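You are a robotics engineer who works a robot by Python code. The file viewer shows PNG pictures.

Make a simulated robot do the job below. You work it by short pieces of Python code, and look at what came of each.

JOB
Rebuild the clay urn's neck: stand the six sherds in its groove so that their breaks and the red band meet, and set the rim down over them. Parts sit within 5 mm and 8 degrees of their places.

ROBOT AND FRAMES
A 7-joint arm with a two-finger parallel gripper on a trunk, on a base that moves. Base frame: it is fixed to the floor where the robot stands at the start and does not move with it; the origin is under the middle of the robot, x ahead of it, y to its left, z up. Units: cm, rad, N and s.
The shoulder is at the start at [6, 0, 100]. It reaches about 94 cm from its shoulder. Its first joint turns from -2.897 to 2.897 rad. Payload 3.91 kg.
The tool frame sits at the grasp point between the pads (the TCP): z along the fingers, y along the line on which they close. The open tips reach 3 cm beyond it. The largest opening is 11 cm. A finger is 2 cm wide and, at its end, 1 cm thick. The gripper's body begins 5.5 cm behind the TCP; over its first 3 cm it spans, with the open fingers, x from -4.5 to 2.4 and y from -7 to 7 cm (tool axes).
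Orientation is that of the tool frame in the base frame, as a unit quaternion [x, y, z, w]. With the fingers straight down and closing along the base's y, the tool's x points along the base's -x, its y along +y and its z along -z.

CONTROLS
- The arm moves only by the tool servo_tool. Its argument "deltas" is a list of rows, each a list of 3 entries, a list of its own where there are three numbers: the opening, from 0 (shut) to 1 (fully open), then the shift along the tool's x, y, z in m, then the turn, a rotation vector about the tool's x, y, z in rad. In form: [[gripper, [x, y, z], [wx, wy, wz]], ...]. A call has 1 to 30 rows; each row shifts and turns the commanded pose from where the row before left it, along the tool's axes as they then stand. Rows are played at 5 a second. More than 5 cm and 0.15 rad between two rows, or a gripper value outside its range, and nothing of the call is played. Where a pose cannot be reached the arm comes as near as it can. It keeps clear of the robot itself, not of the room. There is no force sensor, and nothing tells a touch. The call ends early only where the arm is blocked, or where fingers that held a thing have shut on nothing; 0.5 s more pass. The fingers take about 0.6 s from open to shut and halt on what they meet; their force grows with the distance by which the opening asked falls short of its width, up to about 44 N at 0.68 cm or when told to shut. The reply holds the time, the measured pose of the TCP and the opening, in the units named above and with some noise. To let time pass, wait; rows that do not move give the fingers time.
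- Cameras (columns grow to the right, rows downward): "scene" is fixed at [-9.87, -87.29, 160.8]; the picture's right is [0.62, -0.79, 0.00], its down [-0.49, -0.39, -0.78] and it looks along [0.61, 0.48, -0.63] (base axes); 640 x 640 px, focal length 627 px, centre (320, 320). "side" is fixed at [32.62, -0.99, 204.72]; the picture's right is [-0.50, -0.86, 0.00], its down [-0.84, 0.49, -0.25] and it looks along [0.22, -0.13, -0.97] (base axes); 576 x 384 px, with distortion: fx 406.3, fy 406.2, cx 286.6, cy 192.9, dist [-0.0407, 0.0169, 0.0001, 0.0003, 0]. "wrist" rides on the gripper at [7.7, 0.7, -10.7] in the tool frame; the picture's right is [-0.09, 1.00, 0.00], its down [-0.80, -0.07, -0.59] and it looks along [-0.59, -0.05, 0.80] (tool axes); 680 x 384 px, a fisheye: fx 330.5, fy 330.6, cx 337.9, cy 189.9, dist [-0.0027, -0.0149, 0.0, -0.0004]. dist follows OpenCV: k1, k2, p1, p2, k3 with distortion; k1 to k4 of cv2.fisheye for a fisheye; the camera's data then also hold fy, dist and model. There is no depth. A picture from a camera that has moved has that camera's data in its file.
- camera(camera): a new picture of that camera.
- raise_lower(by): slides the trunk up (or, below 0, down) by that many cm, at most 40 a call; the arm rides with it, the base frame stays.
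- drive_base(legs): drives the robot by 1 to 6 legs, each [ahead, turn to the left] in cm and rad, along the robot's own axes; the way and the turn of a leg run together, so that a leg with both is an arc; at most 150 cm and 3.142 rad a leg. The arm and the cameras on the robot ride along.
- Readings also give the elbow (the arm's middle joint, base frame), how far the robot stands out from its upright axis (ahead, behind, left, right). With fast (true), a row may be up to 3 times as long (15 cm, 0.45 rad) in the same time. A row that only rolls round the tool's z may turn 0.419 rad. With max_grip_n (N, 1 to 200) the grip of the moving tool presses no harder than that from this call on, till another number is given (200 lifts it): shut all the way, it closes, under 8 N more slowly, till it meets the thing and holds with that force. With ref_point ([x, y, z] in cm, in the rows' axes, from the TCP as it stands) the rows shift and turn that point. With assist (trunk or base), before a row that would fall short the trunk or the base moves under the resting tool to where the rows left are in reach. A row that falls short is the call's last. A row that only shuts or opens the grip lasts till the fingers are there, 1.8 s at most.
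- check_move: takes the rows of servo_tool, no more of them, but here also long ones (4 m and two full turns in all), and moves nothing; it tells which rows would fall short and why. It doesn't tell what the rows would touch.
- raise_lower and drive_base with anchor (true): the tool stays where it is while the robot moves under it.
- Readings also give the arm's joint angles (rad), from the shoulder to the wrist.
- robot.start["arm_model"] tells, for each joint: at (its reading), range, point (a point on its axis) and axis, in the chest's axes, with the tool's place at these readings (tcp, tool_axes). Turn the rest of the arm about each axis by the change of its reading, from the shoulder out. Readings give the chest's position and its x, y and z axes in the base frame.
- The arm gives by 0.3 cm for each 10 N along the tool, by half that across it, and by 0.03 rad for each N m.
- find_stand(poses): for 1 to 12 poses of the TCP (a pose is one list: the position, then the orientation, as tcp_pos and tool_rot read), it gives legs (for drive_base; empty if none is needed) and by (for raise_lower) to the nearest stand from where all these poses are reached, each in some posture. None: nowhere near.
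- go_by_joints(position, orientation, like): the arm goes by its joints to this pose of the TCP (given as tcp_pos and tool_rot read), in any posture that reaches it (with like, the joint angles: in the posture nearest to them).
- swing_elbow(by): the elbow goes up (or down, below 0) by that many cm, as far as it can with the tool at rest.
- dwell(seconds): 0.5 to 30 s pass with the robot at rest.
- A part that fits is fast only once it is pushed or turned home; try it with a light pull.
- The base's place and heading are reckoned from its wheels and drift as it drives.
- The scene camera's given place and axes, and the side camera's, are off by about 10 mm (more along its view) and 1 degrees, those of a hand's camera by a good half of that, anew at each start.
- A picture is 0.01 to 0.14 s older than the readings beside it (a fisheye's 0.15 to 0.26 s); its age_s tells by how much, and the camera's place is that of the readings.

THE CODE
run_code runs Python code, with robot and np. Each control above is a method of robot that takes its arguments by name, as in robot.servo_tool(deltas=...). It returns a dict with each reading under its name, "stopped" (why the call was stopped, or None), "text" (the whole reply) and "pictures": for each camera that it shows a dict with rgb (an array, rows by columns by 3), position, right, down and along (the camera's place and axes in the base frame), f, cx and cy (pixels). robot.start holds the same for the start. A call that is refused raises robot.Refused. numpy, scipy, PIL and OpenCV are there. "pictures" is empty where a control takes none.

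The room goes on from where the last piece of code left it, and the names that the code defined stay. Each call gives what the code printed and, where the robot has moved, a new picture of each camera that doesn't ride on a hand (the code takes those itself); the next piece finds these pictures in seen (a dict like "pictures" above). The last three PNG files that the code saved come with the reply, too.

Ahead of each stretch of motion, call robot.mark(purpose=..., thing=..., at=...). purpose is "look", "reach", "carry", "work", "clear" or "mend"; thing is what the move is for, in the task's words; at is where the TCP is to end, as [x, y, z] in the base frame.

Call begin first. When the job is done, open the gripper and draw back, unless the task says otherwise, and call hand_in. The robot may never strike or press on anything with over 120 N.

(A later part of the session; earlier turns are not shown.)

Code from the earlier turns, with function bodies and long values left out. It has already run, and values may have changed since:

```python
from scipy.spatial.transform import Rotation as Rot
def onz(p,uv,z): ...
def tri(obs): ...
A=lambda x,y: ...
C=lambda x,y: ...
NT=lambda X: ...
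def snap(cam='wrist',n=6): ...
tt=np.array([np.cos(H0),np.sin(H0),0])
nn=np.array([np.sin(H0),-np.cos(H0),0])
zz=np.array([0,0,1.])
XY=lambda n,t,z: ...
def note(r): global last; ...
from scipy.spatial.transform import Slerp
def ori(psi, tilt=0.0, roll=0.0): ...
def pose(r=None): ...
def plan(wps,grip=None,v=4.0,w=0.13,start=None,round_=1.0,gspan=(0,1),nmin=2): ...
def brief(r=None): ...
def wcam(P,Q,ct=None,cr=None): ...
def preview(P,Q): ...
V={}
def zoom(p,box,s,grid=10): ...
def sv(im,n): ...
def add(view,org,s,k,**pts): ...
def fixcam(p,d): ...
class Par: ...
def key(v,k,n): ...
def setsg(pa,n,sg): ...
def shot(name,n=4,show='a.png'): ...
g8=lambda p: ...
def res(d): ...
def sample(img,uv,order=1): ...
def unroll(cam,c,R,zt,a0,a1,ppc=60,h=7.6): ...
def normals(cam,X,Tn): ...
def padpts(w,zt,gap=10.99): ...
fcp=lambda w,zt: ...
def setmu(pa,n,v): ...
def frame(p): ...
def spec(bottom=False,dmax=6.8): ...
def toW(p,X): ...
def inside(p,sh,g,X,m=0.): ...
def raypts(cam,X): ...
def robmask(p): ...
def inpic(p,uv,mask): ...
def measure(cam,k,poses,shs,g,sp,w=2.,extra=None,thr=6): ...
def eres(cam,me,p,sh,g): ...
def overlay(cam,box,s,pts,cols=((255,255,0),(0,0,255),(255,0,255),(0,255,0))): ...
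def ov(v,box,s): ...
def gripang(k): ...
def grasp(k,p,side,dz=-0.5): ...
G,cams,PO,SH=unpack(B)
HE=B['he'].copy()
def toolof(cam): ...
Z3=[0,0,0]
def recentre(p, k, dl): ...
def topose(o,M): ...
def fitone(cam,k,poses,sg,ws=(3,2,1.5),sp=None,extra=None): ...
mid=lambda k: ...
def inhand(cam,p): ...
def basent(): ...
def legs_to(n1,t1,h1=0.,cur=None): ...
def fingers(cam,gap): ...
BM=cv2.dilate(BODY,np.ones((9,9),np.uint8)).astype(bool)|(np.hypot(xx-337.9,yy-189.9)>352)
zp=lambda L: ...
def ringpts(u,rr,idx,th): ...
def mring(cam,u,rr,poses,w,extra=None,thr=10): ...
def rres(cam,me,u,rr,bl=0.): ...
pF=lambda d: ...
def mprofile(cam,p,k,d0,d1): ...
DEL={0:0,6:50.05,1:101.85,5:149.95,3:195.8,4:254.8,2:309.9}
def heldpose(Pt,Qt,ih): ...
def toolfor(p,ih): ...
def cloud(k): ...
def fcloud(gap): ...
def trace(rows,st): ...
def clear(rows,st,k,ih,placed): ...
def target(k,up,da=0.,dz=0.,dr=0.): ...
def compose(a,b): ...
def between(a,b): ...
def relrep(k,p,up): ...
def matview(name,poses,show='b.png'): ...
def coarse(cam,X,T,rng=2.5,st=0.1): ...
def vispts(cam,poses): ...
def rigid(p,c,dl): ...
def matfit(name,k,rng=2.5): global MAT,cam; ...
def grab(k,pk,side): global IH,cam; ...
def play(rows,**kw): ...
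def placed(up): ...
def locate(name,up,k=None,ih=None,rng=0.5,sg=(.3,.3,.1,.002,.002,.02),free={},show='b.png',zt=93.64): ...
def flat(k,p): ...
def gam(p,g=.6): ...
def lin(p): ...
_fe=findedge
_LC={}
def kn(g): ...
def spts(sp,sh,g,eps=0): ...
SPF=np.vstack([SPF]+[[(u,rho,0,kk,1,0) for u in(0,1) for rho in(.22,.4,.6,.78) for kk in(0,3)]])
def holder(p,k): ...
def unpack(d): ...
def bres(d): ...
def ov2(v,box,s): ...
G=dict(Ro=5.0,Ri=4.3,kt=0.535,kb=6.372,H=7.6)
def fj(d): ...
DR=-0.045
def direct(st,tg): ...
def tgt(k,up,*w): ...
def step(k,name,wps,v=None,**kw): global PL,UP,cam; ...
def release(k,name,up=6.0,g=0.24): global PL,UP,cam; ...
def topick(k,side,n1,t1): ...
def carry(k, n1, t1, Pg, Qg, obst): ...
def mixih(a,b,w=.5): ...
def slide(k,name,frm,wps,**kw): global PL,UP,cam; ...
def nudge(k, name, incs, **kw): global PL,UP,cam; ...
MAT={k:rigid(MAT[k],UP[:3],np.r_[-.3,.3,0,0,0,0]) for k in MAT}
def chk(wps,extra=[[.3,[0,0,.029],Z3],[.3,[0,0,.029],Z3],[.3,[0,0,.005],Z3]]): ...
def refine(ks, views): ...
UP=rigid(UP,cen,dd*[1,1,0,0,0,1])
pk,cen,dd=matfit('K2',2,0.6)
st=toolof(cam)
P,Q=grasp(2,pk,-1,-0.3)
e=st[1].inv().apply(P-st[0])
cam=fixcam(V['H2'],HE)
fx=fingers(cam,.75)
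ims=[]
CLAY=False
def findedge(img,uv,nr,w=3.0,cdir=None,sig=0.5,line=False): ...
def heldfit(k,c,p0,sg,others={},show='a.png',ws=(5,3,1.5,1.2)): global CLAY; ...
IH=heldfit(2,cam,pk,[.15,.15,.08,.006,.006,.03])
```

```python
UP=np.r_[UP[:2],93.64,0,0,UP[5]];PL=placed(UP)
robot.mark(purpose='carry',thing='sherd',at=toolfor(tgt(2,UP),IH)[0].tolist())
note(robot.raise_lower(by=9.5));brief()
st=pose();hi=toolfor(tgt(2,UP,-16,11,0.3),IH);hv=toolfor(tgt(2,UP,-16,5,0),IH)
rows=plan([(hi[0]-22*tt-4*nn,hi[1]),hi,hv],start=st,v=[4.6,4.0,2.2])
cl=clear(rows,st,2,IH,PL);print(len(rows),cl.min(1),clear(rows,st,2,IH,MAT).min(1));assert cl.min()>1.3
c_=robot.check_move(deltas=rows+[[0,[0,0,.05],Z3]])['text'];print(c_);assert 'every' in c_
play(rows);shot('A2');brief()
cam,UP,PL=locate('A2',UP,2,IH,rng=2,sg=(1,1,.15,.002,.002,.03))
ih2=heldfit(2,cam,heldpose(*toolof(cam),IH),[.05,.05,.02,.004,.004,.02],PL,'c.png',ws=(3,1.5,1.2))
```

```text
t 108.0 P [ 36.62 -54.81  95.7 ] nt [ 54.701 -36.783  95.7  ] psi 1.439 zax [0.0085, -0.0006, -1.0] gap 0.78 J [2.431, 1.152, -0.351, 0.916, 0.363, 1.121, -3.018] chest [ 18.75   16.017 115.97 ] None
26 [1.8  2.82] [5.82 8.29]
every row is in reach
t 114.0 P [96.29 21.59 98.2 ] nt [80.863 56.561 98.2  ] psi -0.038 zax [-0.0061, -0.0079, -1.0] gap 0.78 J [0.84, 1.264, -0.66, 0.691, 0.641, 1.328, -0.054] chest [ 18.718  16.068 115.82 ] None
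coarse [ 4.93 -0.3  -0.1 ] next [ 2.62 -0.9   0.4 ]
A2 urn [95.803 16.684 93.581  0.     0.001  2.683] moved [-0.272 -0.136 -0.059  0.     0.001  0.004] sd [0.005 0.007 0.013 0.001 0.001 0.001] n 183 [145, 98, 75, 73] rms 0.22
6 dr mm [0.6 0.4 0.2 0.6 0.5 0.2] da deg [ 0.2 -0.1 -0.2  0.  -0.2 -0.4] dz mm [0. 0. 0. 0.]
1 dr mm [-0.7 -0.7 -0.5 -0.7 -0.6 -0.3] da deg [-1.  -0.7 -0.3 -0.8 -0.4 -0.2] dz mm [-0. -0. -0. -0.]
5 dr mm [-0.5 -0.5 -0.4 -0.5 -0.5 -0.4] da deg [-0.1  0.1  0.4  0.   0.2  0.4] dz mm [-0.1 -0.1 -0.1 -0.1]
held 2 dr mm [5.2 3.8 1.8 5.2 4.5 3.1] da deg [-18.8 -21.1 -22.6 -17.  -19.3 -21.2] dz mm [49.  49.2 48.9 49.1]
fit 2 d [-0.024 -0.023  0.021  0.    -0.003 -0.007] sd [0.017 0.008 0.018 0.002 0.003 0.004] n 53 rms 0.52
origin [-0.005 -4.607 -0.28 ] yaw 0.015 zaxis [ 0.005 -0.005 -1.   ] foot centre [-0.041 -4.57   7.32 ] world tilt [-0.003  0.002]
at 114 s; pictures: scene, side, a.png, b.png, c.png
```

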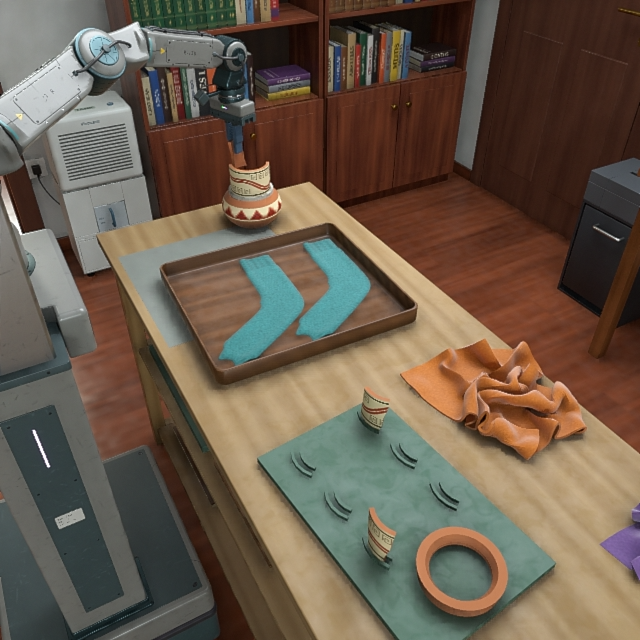

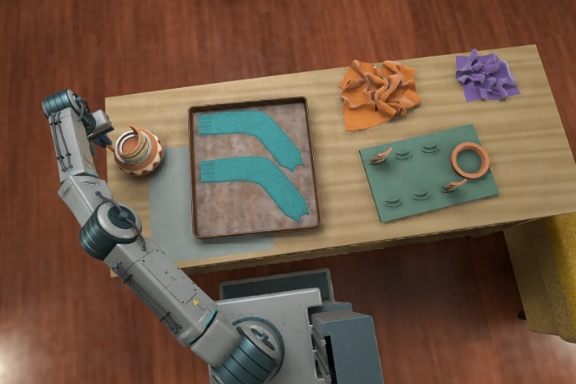

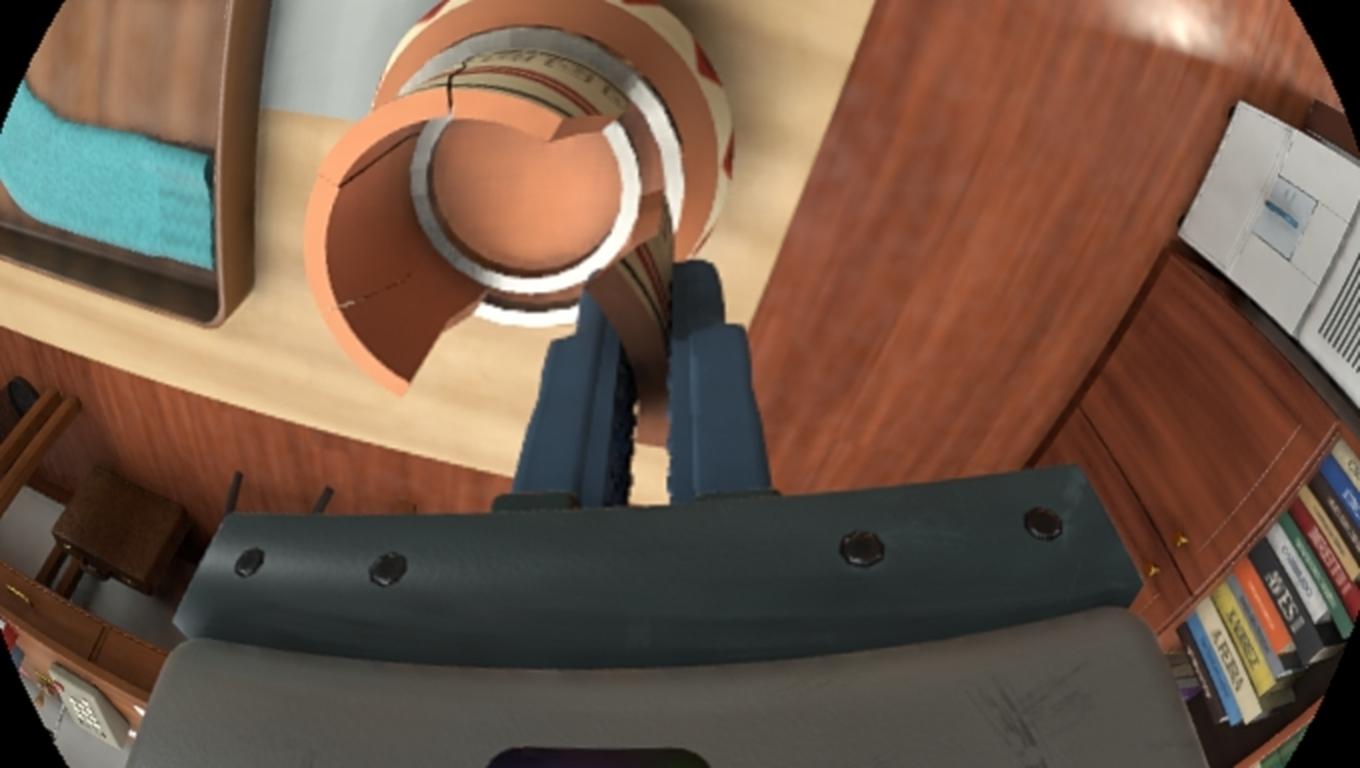

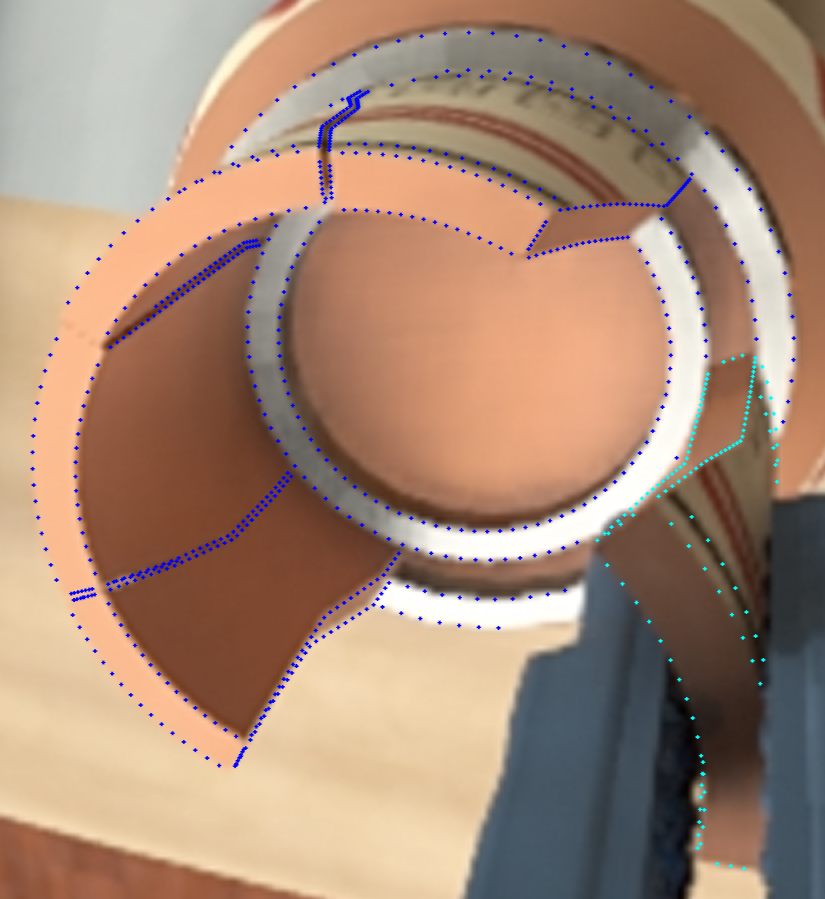

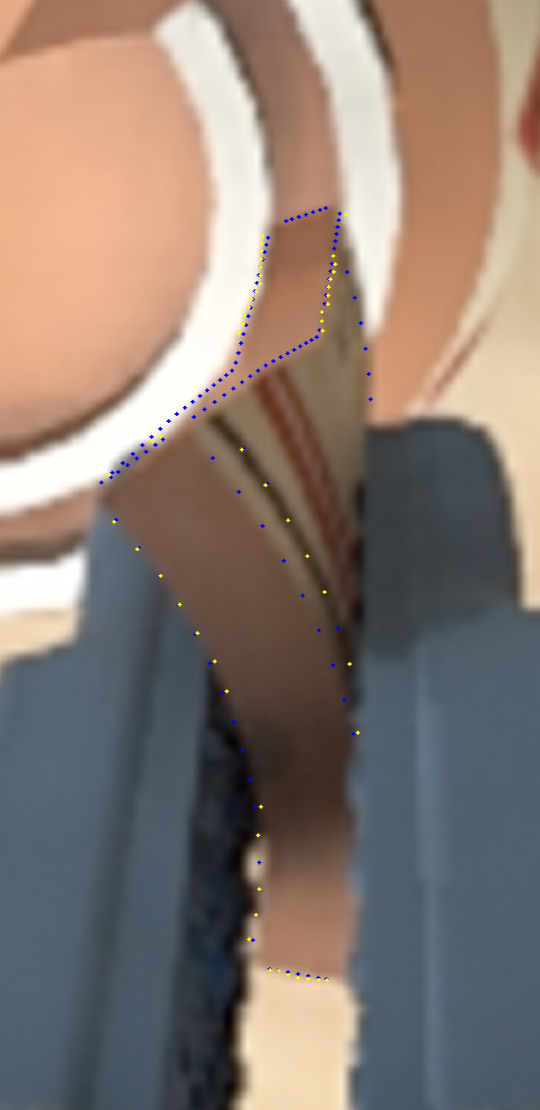

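```python
IH=mixih(IH,ih2,.3)
step(2,'B2',[(-5,2.0,DR),(-3.5,1.05,DR)],v=[1.8,0.7],show=None)
```

```text
clear [0.36 0.96]
t 115.7 P [94.95 20.76 94.33] nt [79.939 55.284 94.33 ] psi 0.178 zax [0.0002, -0.002, -1.0] gap 0.78 J [0.824, 1.243, -0.607, 0.855, 0.62, 1.185, -0.325] chest [ 18.718  16.068 115.82 ] None
coarse [ 4.03  0.15 -0.05] next [ 1.99 -0.5   0.35]
B2 urn [95.976 16.632 93.674  0.     0.001  2.679] moved [ 0.172 -0.052  0.093  0.     0.    -0.003] sd [0.005 0.006 0.01  0.001 0.001 0.001] n 116 [138, 85, 70, 101] rms 0.19
6 dr mm [0.6 0.5 0.2 0.5 0.4 0.2] da deg [ 0.3 -0.  -0.2  0.2 -0.  -0.2] dz mm [-0.   0.   0.   0.1]
1 dr mm [-0.6 -0.6 -0.5 -0.6 -0.5 -0.3] da deg [-1.  -0.7 -0.4 -0.8 -0.5 -0.2] dz mm [-0. -0. -0. -0.]
5 dr mm [-0.5 -0.4 -0.4 -0.5 -0.4 -0.3] da deg [-0.   0.2  0.4  0.1  0.3  0.5] dz mm [-0.1 -0.1 -0.1 -0.1]
held 2 dr mm [-4.6 -4.4 -3.3 -3.8 -4.4 -4. ] da deg [-4.5 -1.7  0.5 -6.3 -3.9 -1.5] dz mm [10.6 10.4 10.6 10.5]
at 116 s; pictures: scene, side
```

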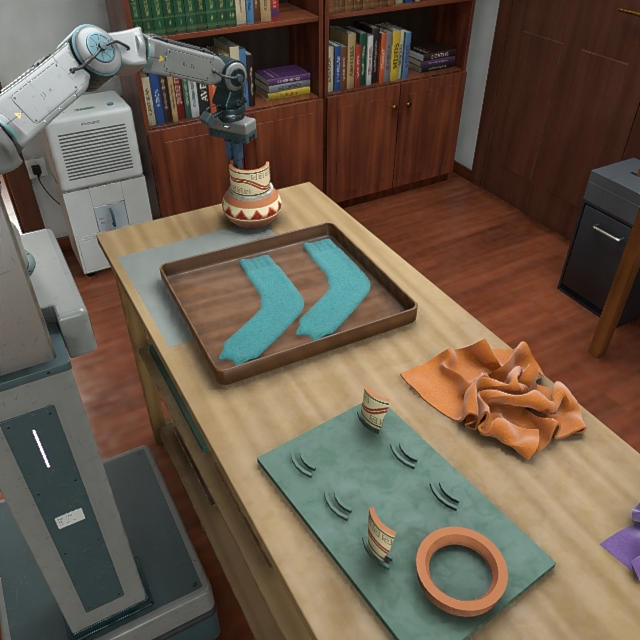

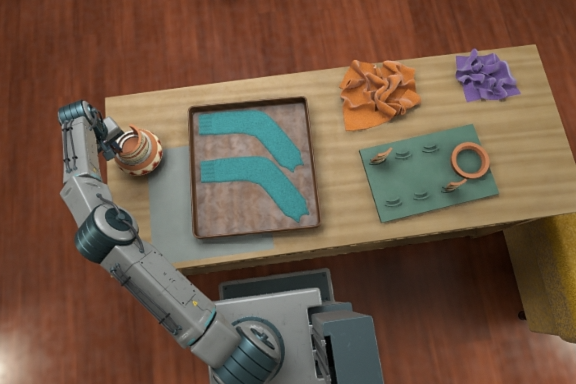

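```python
import io,contextlib
def qlocate(*a,**k):
    with contextlib.redirect_stdout(io.StringIO()): return locate(*a,**k)
for i in range(2):
    if i: note(robot.dwell(seconds=0.7))
    shot('B2%d'%i,show=None);brief();cam,UP,PL=qlocate('B2%d'%i,UP,2,IH,show='b.png' if i else None);relrep(2,heldpose(*toolof(cam),IH),UP);print(UP)
```

```text
t 116.2 P [94.95 20.75 94.32] nt [79.942 55.274 94.32 ] psi 0.178 zax [0.0002, -0.002, -1.0] gap 0.78 J [0.824, 1.243, -0.607, 0.855, 0.62, 1.185, -0.325] chest [ 18.718  16.068 115.82 ] None
2 dr mm [-4.7 -4.5 -3.4 -3.9 -4.5 -4.1] da deg [-4.7 -1.8  0.5 -6.5 -4.1 -1.6] dz mm [10.3 10.1 10.3 10.2]
[95.968 16.634 93.705 -0.     0.001  2.681]
t 117.4 P [94.95 20.75 94.32] nt [79.942 55.274 94.32 ] psi 0.178 zax [0.0002, -0.002, -1.0] gap 0.78 J [0.824, 1.243, -0.607, 0.855, 0.62, 1.185, -0.325] chest [ 18.718  16.068 115.82 ] None
2 dr mm [-4.6 -4.5 -3.4 -3.9 -4.4 -4.1] da deg [-4.6 -1.8  0.5 -6.4 -4.  -1.5] dz mm [10.3 10.2 10.3 10.2]
[95.965 16.635 93.702  0.001  0.001  2.679]
at 117 s; pictures: scene, side, b.png
```

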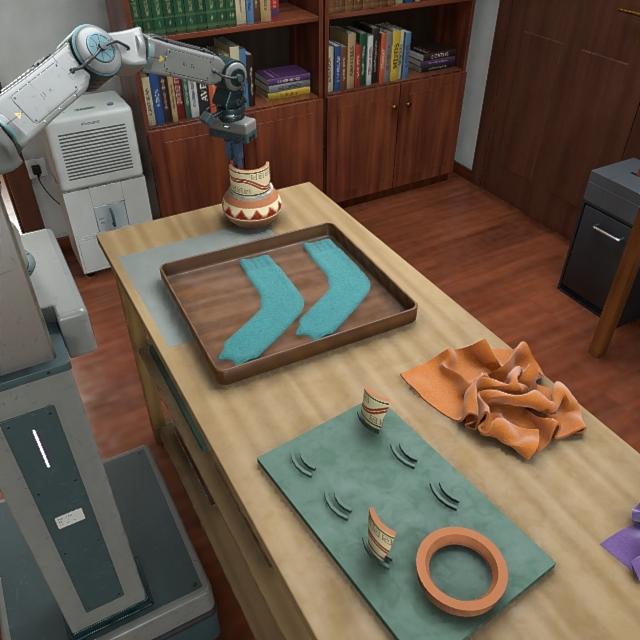

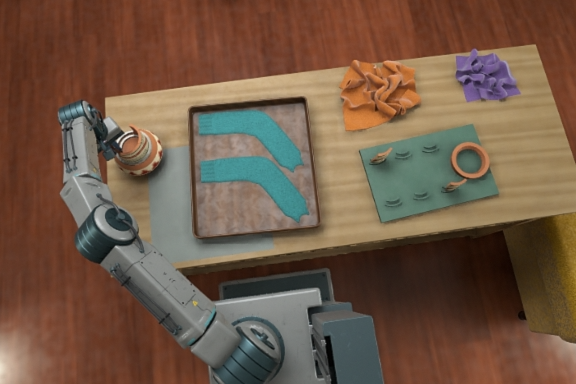

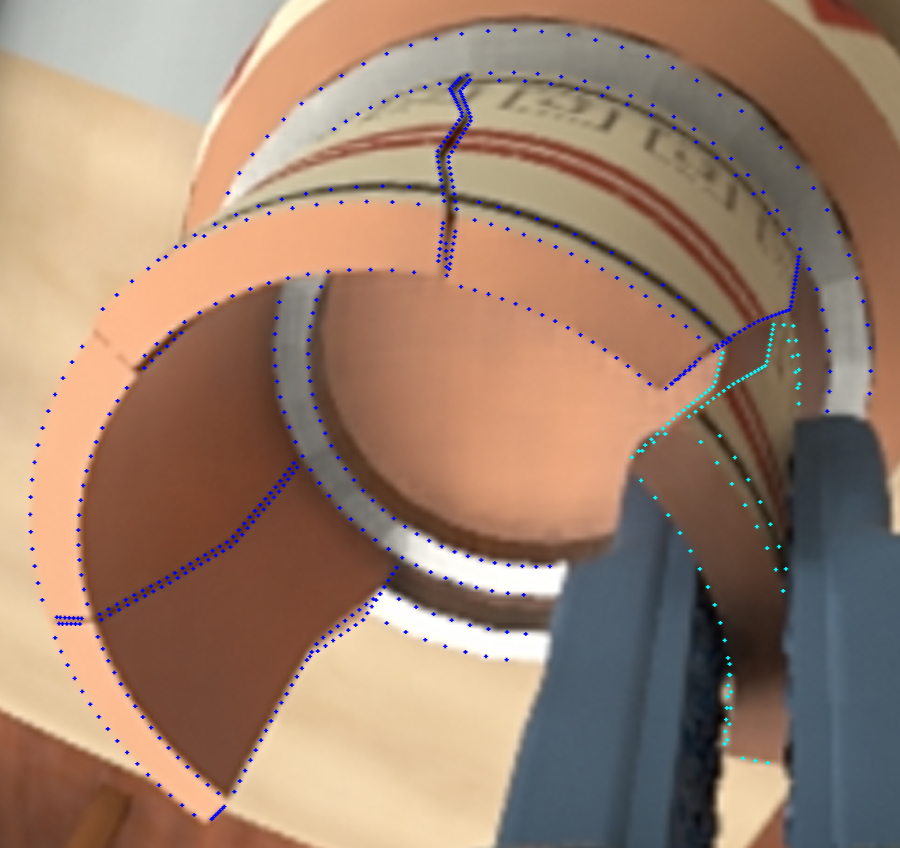

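```python
nudge(2,'C2',[(0.1,1.2,-0.4),(0.1,1.2,-0.4)],show=None)
```

```text
t 118.5 P [94.92 20.93 94.28] nt [79.846 55.43  94.28 ] psi 0.178 zax [0.0002, -0.002, -1.0] gap 0.78 J [0.822, 1.246, -0.606, 0.852, 0.621, 1.185, -0.321] chest [ 18.718  16.068 115.82 ] None
coarse [ 4.08 -0.2  -0.05] next [ 1.92 -0.45  0.5 ]
C2 urn [95.766 16.562 93.689  0.001  0.     2.678] moved [-0.199 -0.072 -0.013  0.    -0.001 -0.002] sd [0.005 0.006 0.01  0.001 0.001 0.001] n 114 [135, 85, 70, 101] rms 0.20
6 dr mm [0.6 0.5 0.2 0.5 0.4 0.2] da deg [ 0.3 -0.  -0.2  0.2 -0.  -0.2] dz mm [-0.   0.   0.   0.1]
1 dr mm [-0.6 -0.7 -0.6 -0.6 -0.5 -0.3] da deg [-1.1 -0.8 -0.4 -0.9 -0.6 -0.3] dz mm [-0. -0. -0. -0.]
5 dr mm [-0.4 -0.5 -0.5 -0.5 -0.5 -0.4] da deg [-0.2  0.   0.2  0.1  0.3  0.5] dz mm [-0.1 -0.1 -0.1 -0.1]
held 2 dr mm [-3.1 -3.  -2.4 -2.4 -2.8 -2.8] da deg [-4.4 -2.6 -1.1 -5.6 -4.1 -2.6] dz mm [8.7 8.5 8.7 8.6]
at 119 s; pictures: scene, side
```

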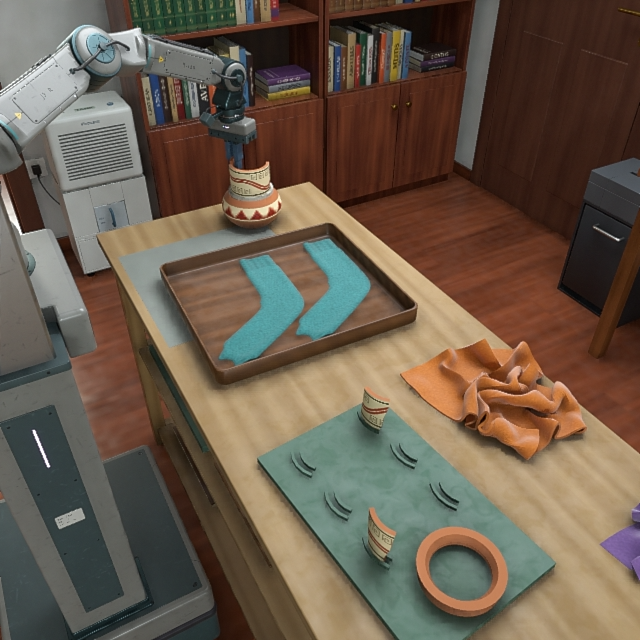

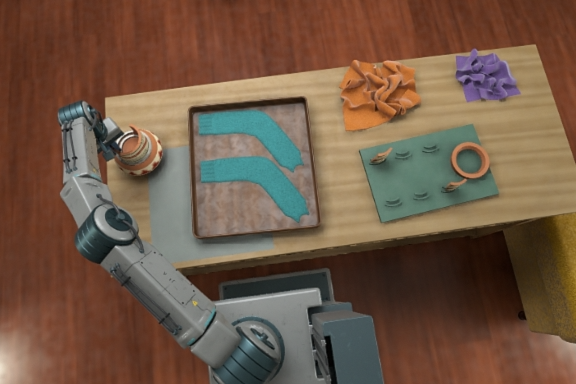

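```python
nudge(2,'D2',[(0,1.0,-1.0),(0,0.8,-1.3),(0,0.8,-0.3),(0,0.7,-0.3),(0,0,-1.2)],show=None)
```

```text
t 120.3 P [94.86 21.29 93.78] nt [79.654 55.74  93.78 ] psi 0.178 zax [0.0004, -0.004, -1.0] gap 0.78 J [0.817, 1.253, -0.606, 0.848, 0.62, 1.183, -0.312] chest [ 18.722  16.059 115.82 ] None
coarse [ 3.94 -0.05  0.15] next [ 1.65 -0.45 -0.1 ]
D2 urn [95.763 16.648 93.489 -0.001  0.001  2.677] moved [-0.003  0.086 -0.199 -0.002  0.001 -0.   ] sd [0.005 0.006 0.01  0.001 0.001 0.001] n 113 [132, 77, 66, 96] rms 0.21
6 dr mm [0.6 0.4 0.2 0.5 0.3 0.1] da deg [ 0.5  0.2 -0.   0.3  0.1  0. ] dz mm [0. 0. 0. 0.]
1 dr mm [-0.7 -0.7 -0.6 -0.6 -0.6 -0.4] da deg [-1.1 -0.7 -0.4 -0.9 -0.6 -0.3] dz mm [-0. -0. -0. -0.]
5 dr mm [-0.5 -0.5 -0.5 -0.5 -0.5 -0.4] da deg [-0.2  0.1  0.3  0.1  0.3  0.4] dz mm [-0.1 -0.1 -0.1 -0.1]
held 2 dr mm [0.5 0.5 0.5 0.5 0.5 0.5] da deg [-3.4 -3.6 -3.9 -3.4 -3.7 -3.9] dz mm [5.2 5.1 5.3 5.2]
at 120 s; pictures: scene, side
```

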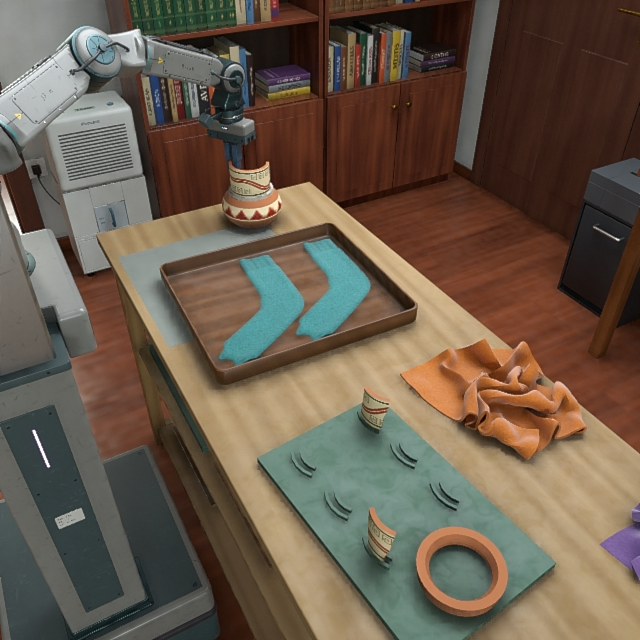

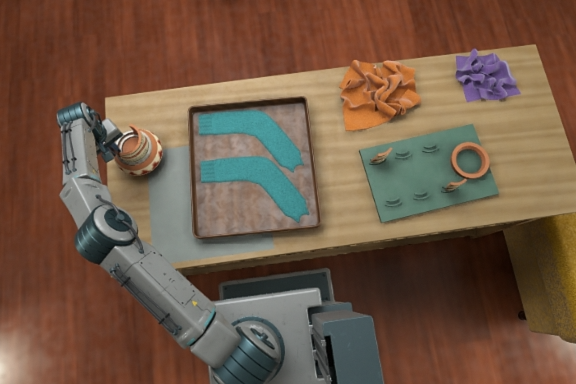

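```python
step(2,'E2',[(-1.6,0.33,-.0),(0.0,0.13,-.02),(0.3,-0.03,-.02)])
```

```text
clear [0.02 0.42]
t 121.7 P [94.69 21.04 93.36] nt [79.592 55.444 93.36 ] psi 0.251 zax [-0.002, -0.0003, -1.0] gap 0.78 J [0.82, 1.246, -0.59, 0.873, 0.611, 1.162, -0.389] chest [ 18.705  16.074 115.82 ] None
coarse [ 4.03 -0.05 -0.  ] next [ 1.84 -0.5   0.5 ]
E2 urn [95.789 16.606 93.61   0.002  0.     2.68 ] moved [ 0.026 -0.042  0.121  0.003 -0.001  0.002] sd [0.006 0.006 0.01  0.001 0.001 0.001] n 110 [125, 87, 69, 101] rms 0.20
6 dr mm [0.6 0.4 0.2 0.5 0.4 0.2] da deg [ 0.2 -0.1 -0.3  0.1 -0.1 -0.2] dz mm [-0.   0.   0.   0.1]
1 dr mm [-0.7 -0.7 -0.6 -0.6 -0.5 -0.3] da deg [-1.1 -0.8 -0.4 -1.  -0.6 -0.3] dz mm [-0. -0. -0. -0.]
5 dr mm [-0.5 -0.5 -0.4 -0.5 -0.5 -0.4] da deg [-0.1  0.1  0.3  0.1  0.2  0.4] dz mm [-0.1 -0.1 -0.1 -0.1]
held 2 dr mm [-0.9 -0.8 -0.5 -0.6 -0.6 -0.5] da deg [0.3 0.8 1.1 0.1 0.4 0.7] dz mm [0.6 0.5 0.6 0.6]
at 122 s; pictures: scene, side, b.png
```

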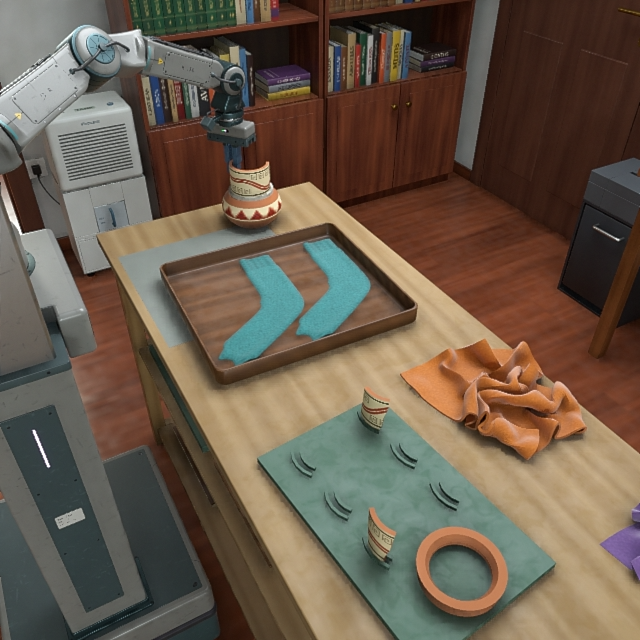

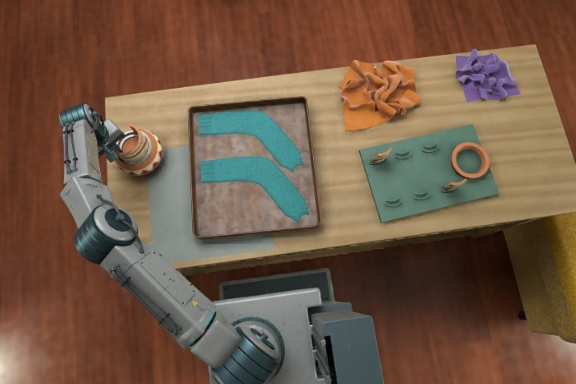

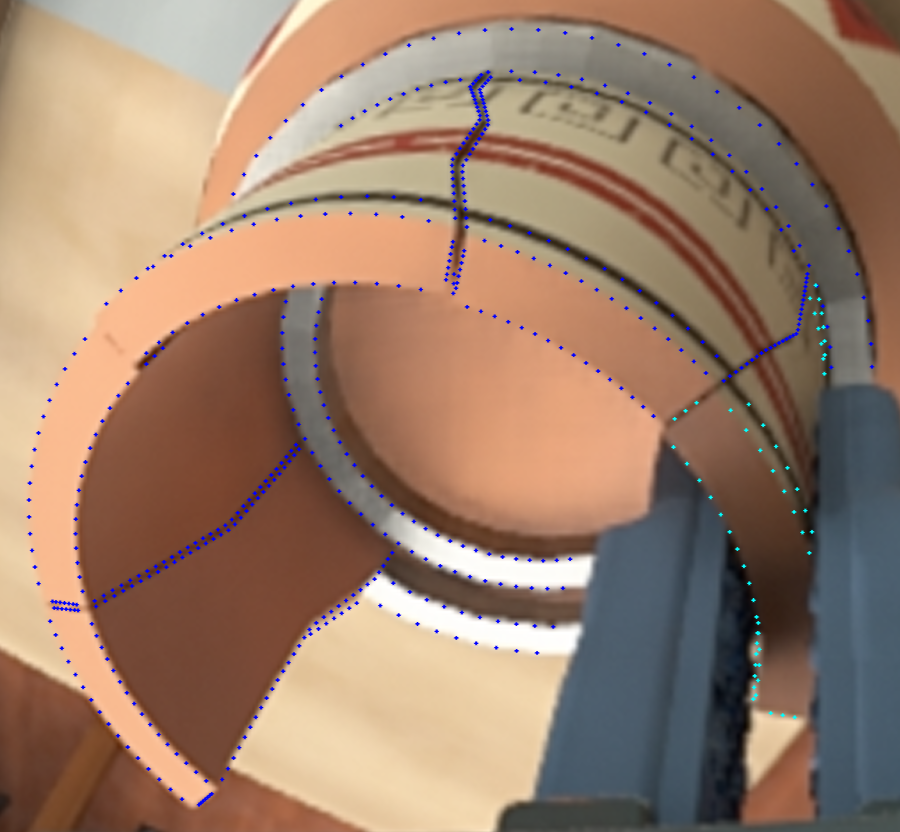

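```python
release(2,'R2',up=7.0)
```

```text
t 123.9 P [ 94.68  21.2  100.15] nt [ 79.522  55.588 100.15 ] psi 0.251 zax [-0.002, -0.0003, -1.0] gap 2.7 J [0.806, 1.161, -0.634, 0.862, 0.604, 1.267, -0.382] chest [ 18.718  16.068 115.85 ] None
coarse [ 5.35 -0.    0.1 ] next [ 2.89 -0.5   0.5 ]
R2 urn [95.824 16.701 93.56  -0.001  0.001  2.681] moved [ 0.034  0.095 -0.051 -0.002  0.     0.002] sd [0.006 0.007 0.015 0.001 0.001 0.002] n 173 [90, 86, 73, 98, 93] rms 0.25
6 dr mm [0.6 0.5 0.3 0.5 0.3 0.1] da deg [ 0.2 -0.1 -0.3 -0.  -0.2 -0.3] dz mm [0. 0. 0. 0.]
1 dr mm [-0.6 -0.6 -0.5 -0.6 -0.5 -0.4] da deg [-1.1 -0.7 -0.4 -0.9 -0.5 -0.3] dz mm [-0. -0. -0. -0.]
5 dr mm [-0.5 -0.5 -0.3 -0.5 -0.4 -0.3] da deg [-0.   0.2  0.4  0.1  0.2  0.4] dz mm [-0.  -0.1 -0.  -0.1]
2 dr mm [-0.7 -0.8 -0.7 -0.1  0.1  0.2] da deg [-0.7 -0.3  0.2  0.1  0.1  0. ] dz mm [0.2 0.3 0.1 0.3]
at 124 s; pictures: scene, side, b.png
```

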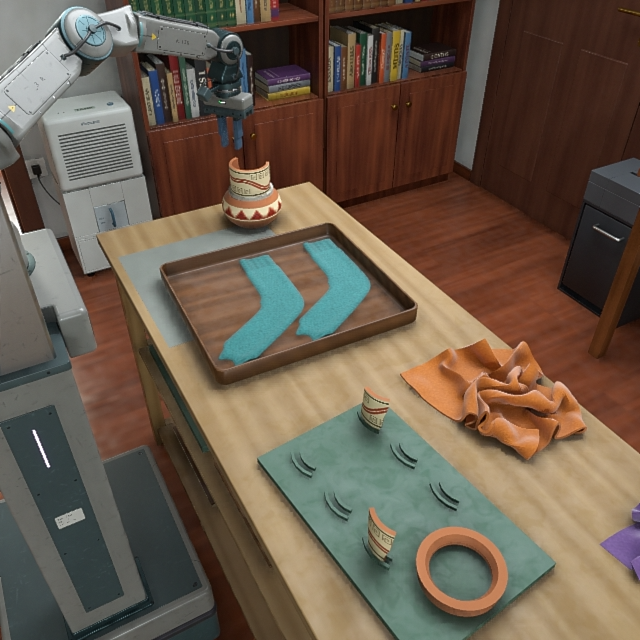

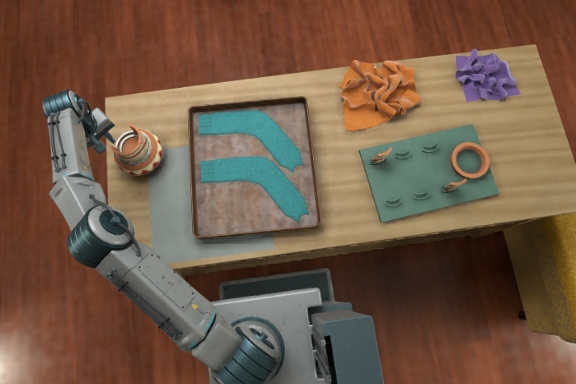

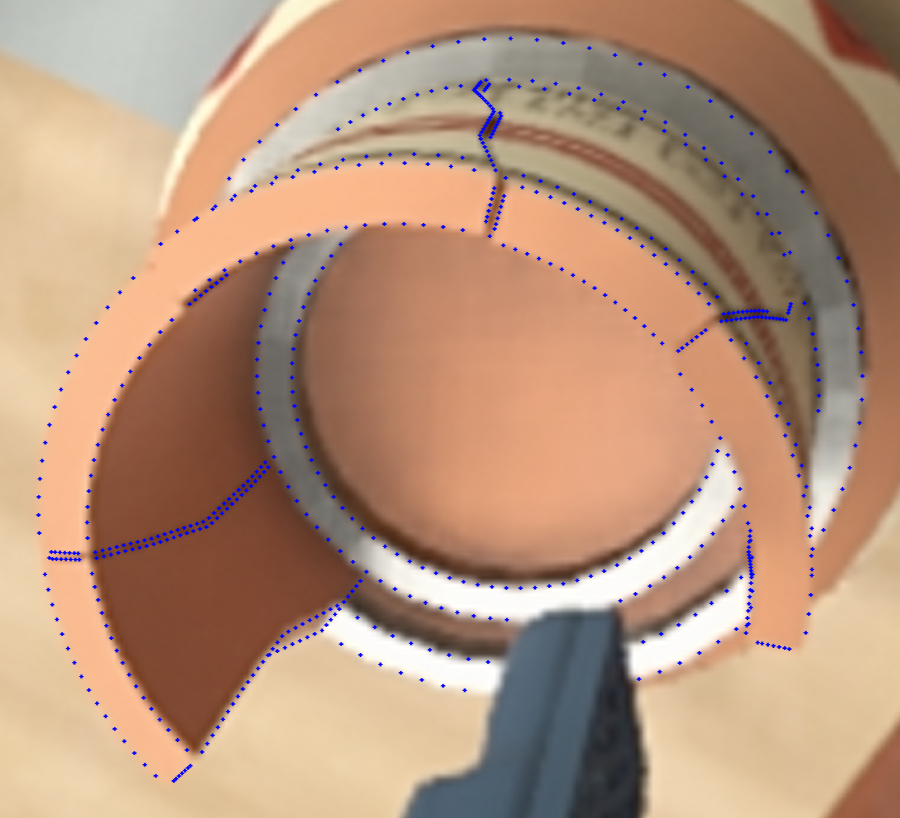

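```python
UP4=UP.copy()
P,Q=grasp(4,MAT[4],-1,-0.3);st=toolof(cam)
robot.mark(purpose='reach',thing='sherd',at=P.tolist())
Qm=Slerp([0,1],Rot.concatenate([st[1],Q]))(.22)
rows=plan([(st[0]-18*tt-2.5*nn,Qm),(P+5.8*zz,Q)],start=st,grip=0.33,v=4.6)
c_=robot.check_move(deltas=rows+[[.3,[0,0,.03],Z3],[.3,[0,0,.04],Z3]])['text'];print(c_);assert 'every' in c_
play(rows);shot('G4');brief()
pk,cen,dd=matfit('G4',4,1.5)
```

```text
every row is in reach
t 128.9 P [ 54.01 -49.47  92.12] nt [ 68.757 -25.235  92.12 ] psi 1.452 zax [-0.0002, -0.0028, -1.0] gap 3.58 J [2.164, 1.197, -0.342, 0.923, 0.363, 1.068, -2.765] chest [ 18.717  16.046 115.84 ] None
coarse [2.03 0.   0.  ] next [ 1.15 -0.1  -0.5 ]
mat [-0.007  0.046 -0.008  0.    -0.    -0.004] [0.006 0.015 0.039 0.002 0.001 0.002] [0, 118] rms 0.27
fit 4 d [-0.002  0.     0.001  0.     0.    -0.001] sd [0.004 0.008 0.018 0.001 0.001 0.002] n 124 rms 0.29
at 129 s; pictures: scene, side, a.png, b.png
```

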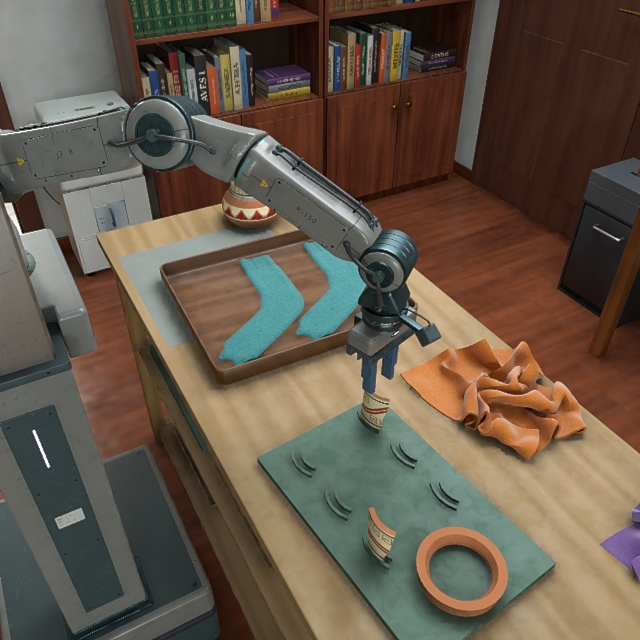

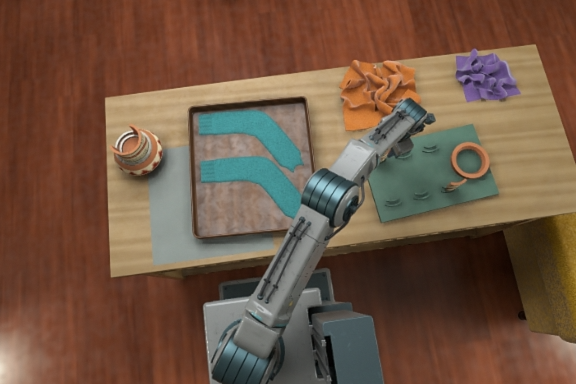

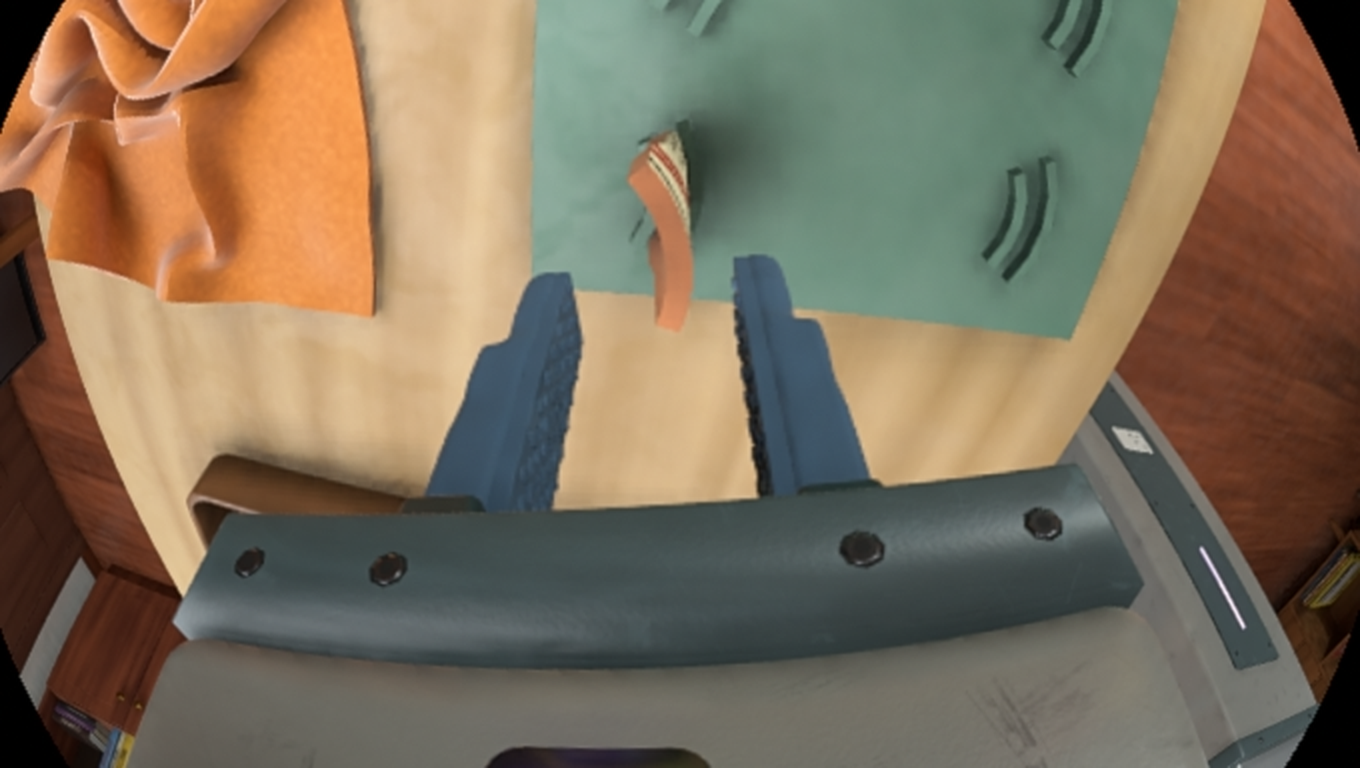

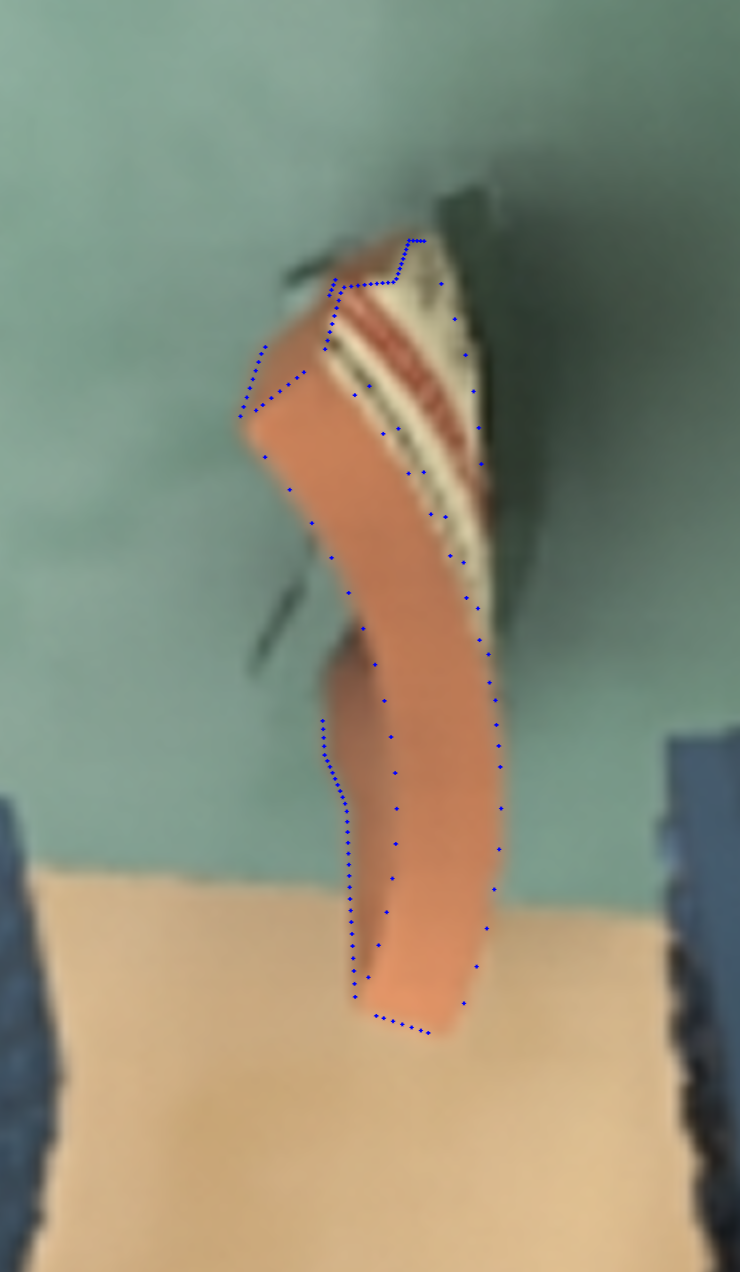

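```python
SH[4][1][2:]=SH[2][0][2:]+np.radians(DEL[2]-DEL[4]-1.25)
grab(4,pk,-1)
```

```text
t 132.2 P [ 53.34 -49.1   86.45] nt [ 67.997 -25.148  86.45 ] psi 1.445 zax [0.0015, 0.0013, -1.0] gap 0.8 J [2.18, 1.276, -0.318, 0.929, 0.37, 0.984, -2.768] chest [ 18.722  16.059 115.84 ] None
exec [-0.158  0.048  0.28 ]
fit 4 d [-0.144 -0.06   0.037 -0.005 -0.008  0.029] sd [0.011 0.014 0.024 0.002 0.002 0.003] n 66 rms 0.28
origin [-0.047 -4.59  -0.091] yaw -0.001 zaxis [-0.002  0.007 -1.   ] foot centre [-0.031 -4.646  7.509] world tilt [-0.004 -0.008]
at 132 s; pictures: scene, side, a.png
```

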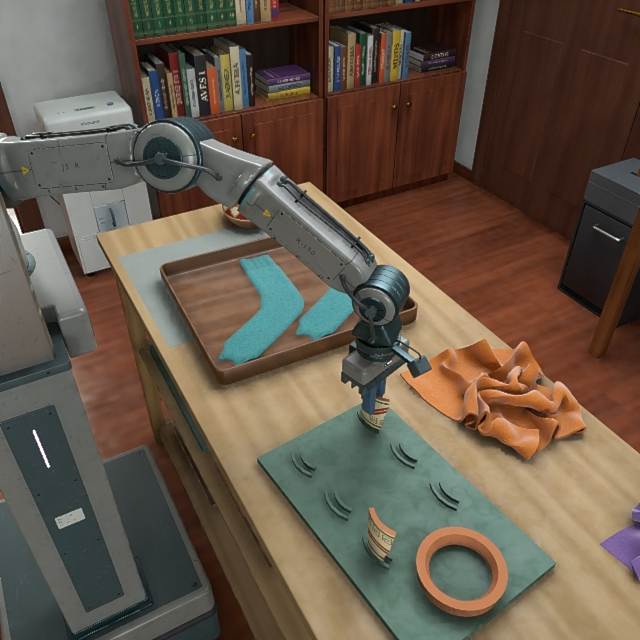

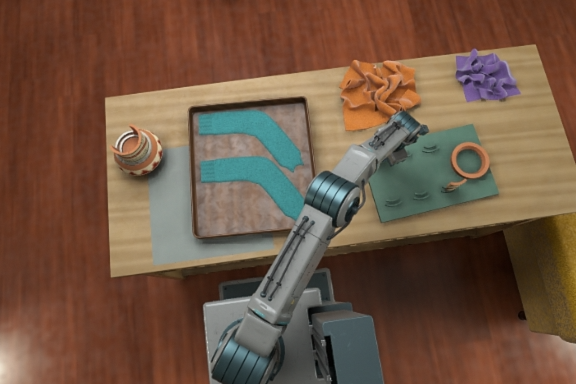

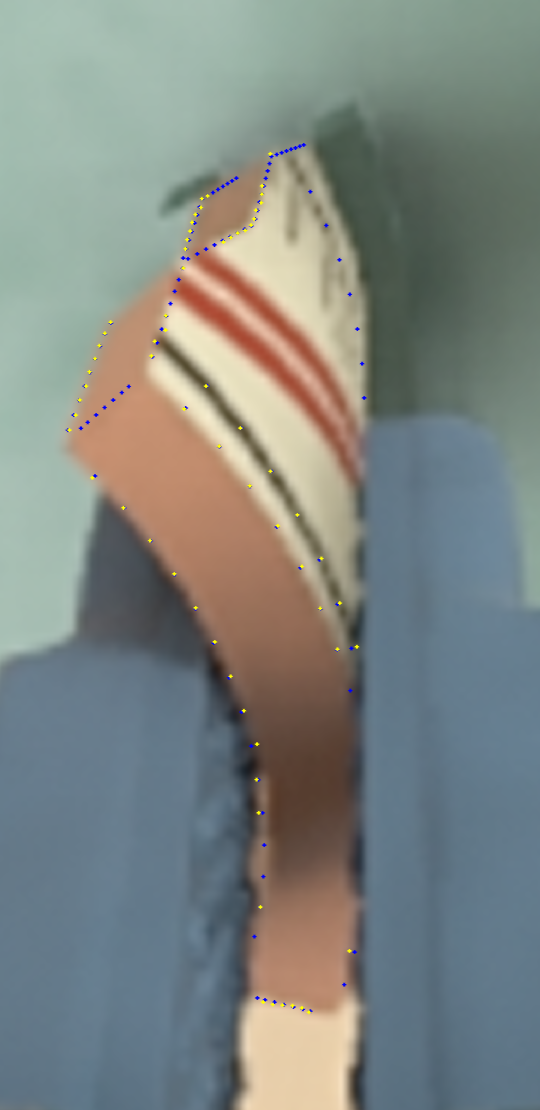

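```python
UP=np.r_[UP[:2],93.64,0,0,UP[5]]
Pg,Qg=toolfor(tgt(4,UP,-6),IH)
robot.mark(purpose='carry',thing='sherd',at=Pg.tolist())
carry(4,19.6,44,Pg+11*zz-1.5*tt-2.5*nn,Qg,MAT)
shot('A4');brief()
cam,UP,PL=locate('A4',UP,4,IH,rng=3,sg=(1,1,.15,.002,.002,.03))
ih2=heldfit(4,cam,heldpose(*toolof(cam),IH),[.05,.05,.02,.004,.004,.02],PL,'c.png',ws=(3,1.5,1.2))
```

```text
22 clear [20.19 19.36]
t 137.2 P [ 84.88  -5.94 104.52] nt [ 80.77  26.76 104.52] psi -0.832 zax [0.0077, 0.0075, -0.9999] gap 0.77 J [1.016, 0.969, -0.859, 1.299, 0.747, 1.196, 0.07] chest [ 18.703  16.051 115.83 ] None
[[13.981828623472873, -0.02416248094655975], [13.981828623472873, 0.024142611918355067]]
(np.float64(19.70942378247403), np.float64(44.49749559427865), np.float64(-0.02204152475369825)) None
t 140.2 P [ 96.73  19.9  104.59] nt [ 81.912  55.165 104.59 ] psi -0.832 zax [0.0077, 0.0075, -0.9999] gap 0.77 J [1.014, 0.967, -0.859, 1.302, 0.747, 1.194, 0.068] chest [ 19.71   44.444 115.85 ] None
coarse [4.48 0.3  0.3 ] next [2.45 0.9  0.8 ]
A4 urn [96.157 16.979 93.616  0.005  0.001  2.681] moved [ 0.333  0.278 -0.024  0.005  0.001 -0.   ] sd [0.005 0.009 0.02  0.001 0.001 0.002] n 171 [103, 46, 72, 10, 120] rms 0.25
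6 dr mm [0.5 0.5 0.3 0.5 0.4 0.2] da deg [ 0.5  0.2 -0.   0.2  0.  -0.1] dz mm [ 0. -0.  0. -0.]
1 dr mm [-0.3 -0.5 -0.6 -0.4 -0.5 -0.6] da deg [-1.4 -1.2 -0.9 -1.4 -1.1 -0.7] dz mm [ 0. -0.  0. -0.]
5 dr mm [-0.4 -0.4 -0.3 -0.4 -0.4 -0.3] da deg [-0.   0.2  0.3  0.1  0.3  0.4] dz mm [-0. -0. -0. -0.]
2 dr mm [-0.5 -0.8 -0.8 -0.2 -0.4 -0.6] da deg [-0.8 -0.5 -0.  -0.8 -0.6 -0.4] dz mm [0.1 0.1 0.1 0.1]
held 4 dr mm [-26.5 -13.7   1.2 -28.4 -20.6  -6.3] da deg [13.9 31.4 29.2 -6.2 26.7 31.4] dz mm [110.2 110.2 110.1 110.2]
fit 4 d [ 0.011 -0.003  0.006 -0.001  0.001  0.009] sd [0.007 0.012 0.016 0.003 0.002 0.003] n 60 rms 0.26
origin [-0.1   -4.577 -0.104] yaw -0.01 zaxis [-0.002  0.009 -1.   ] foot centre [-0.081 -4.646  7.496] world tilt [0.006 0.001]
at 140 s; pictures: scene, side, a.png, b.png, c.png
```

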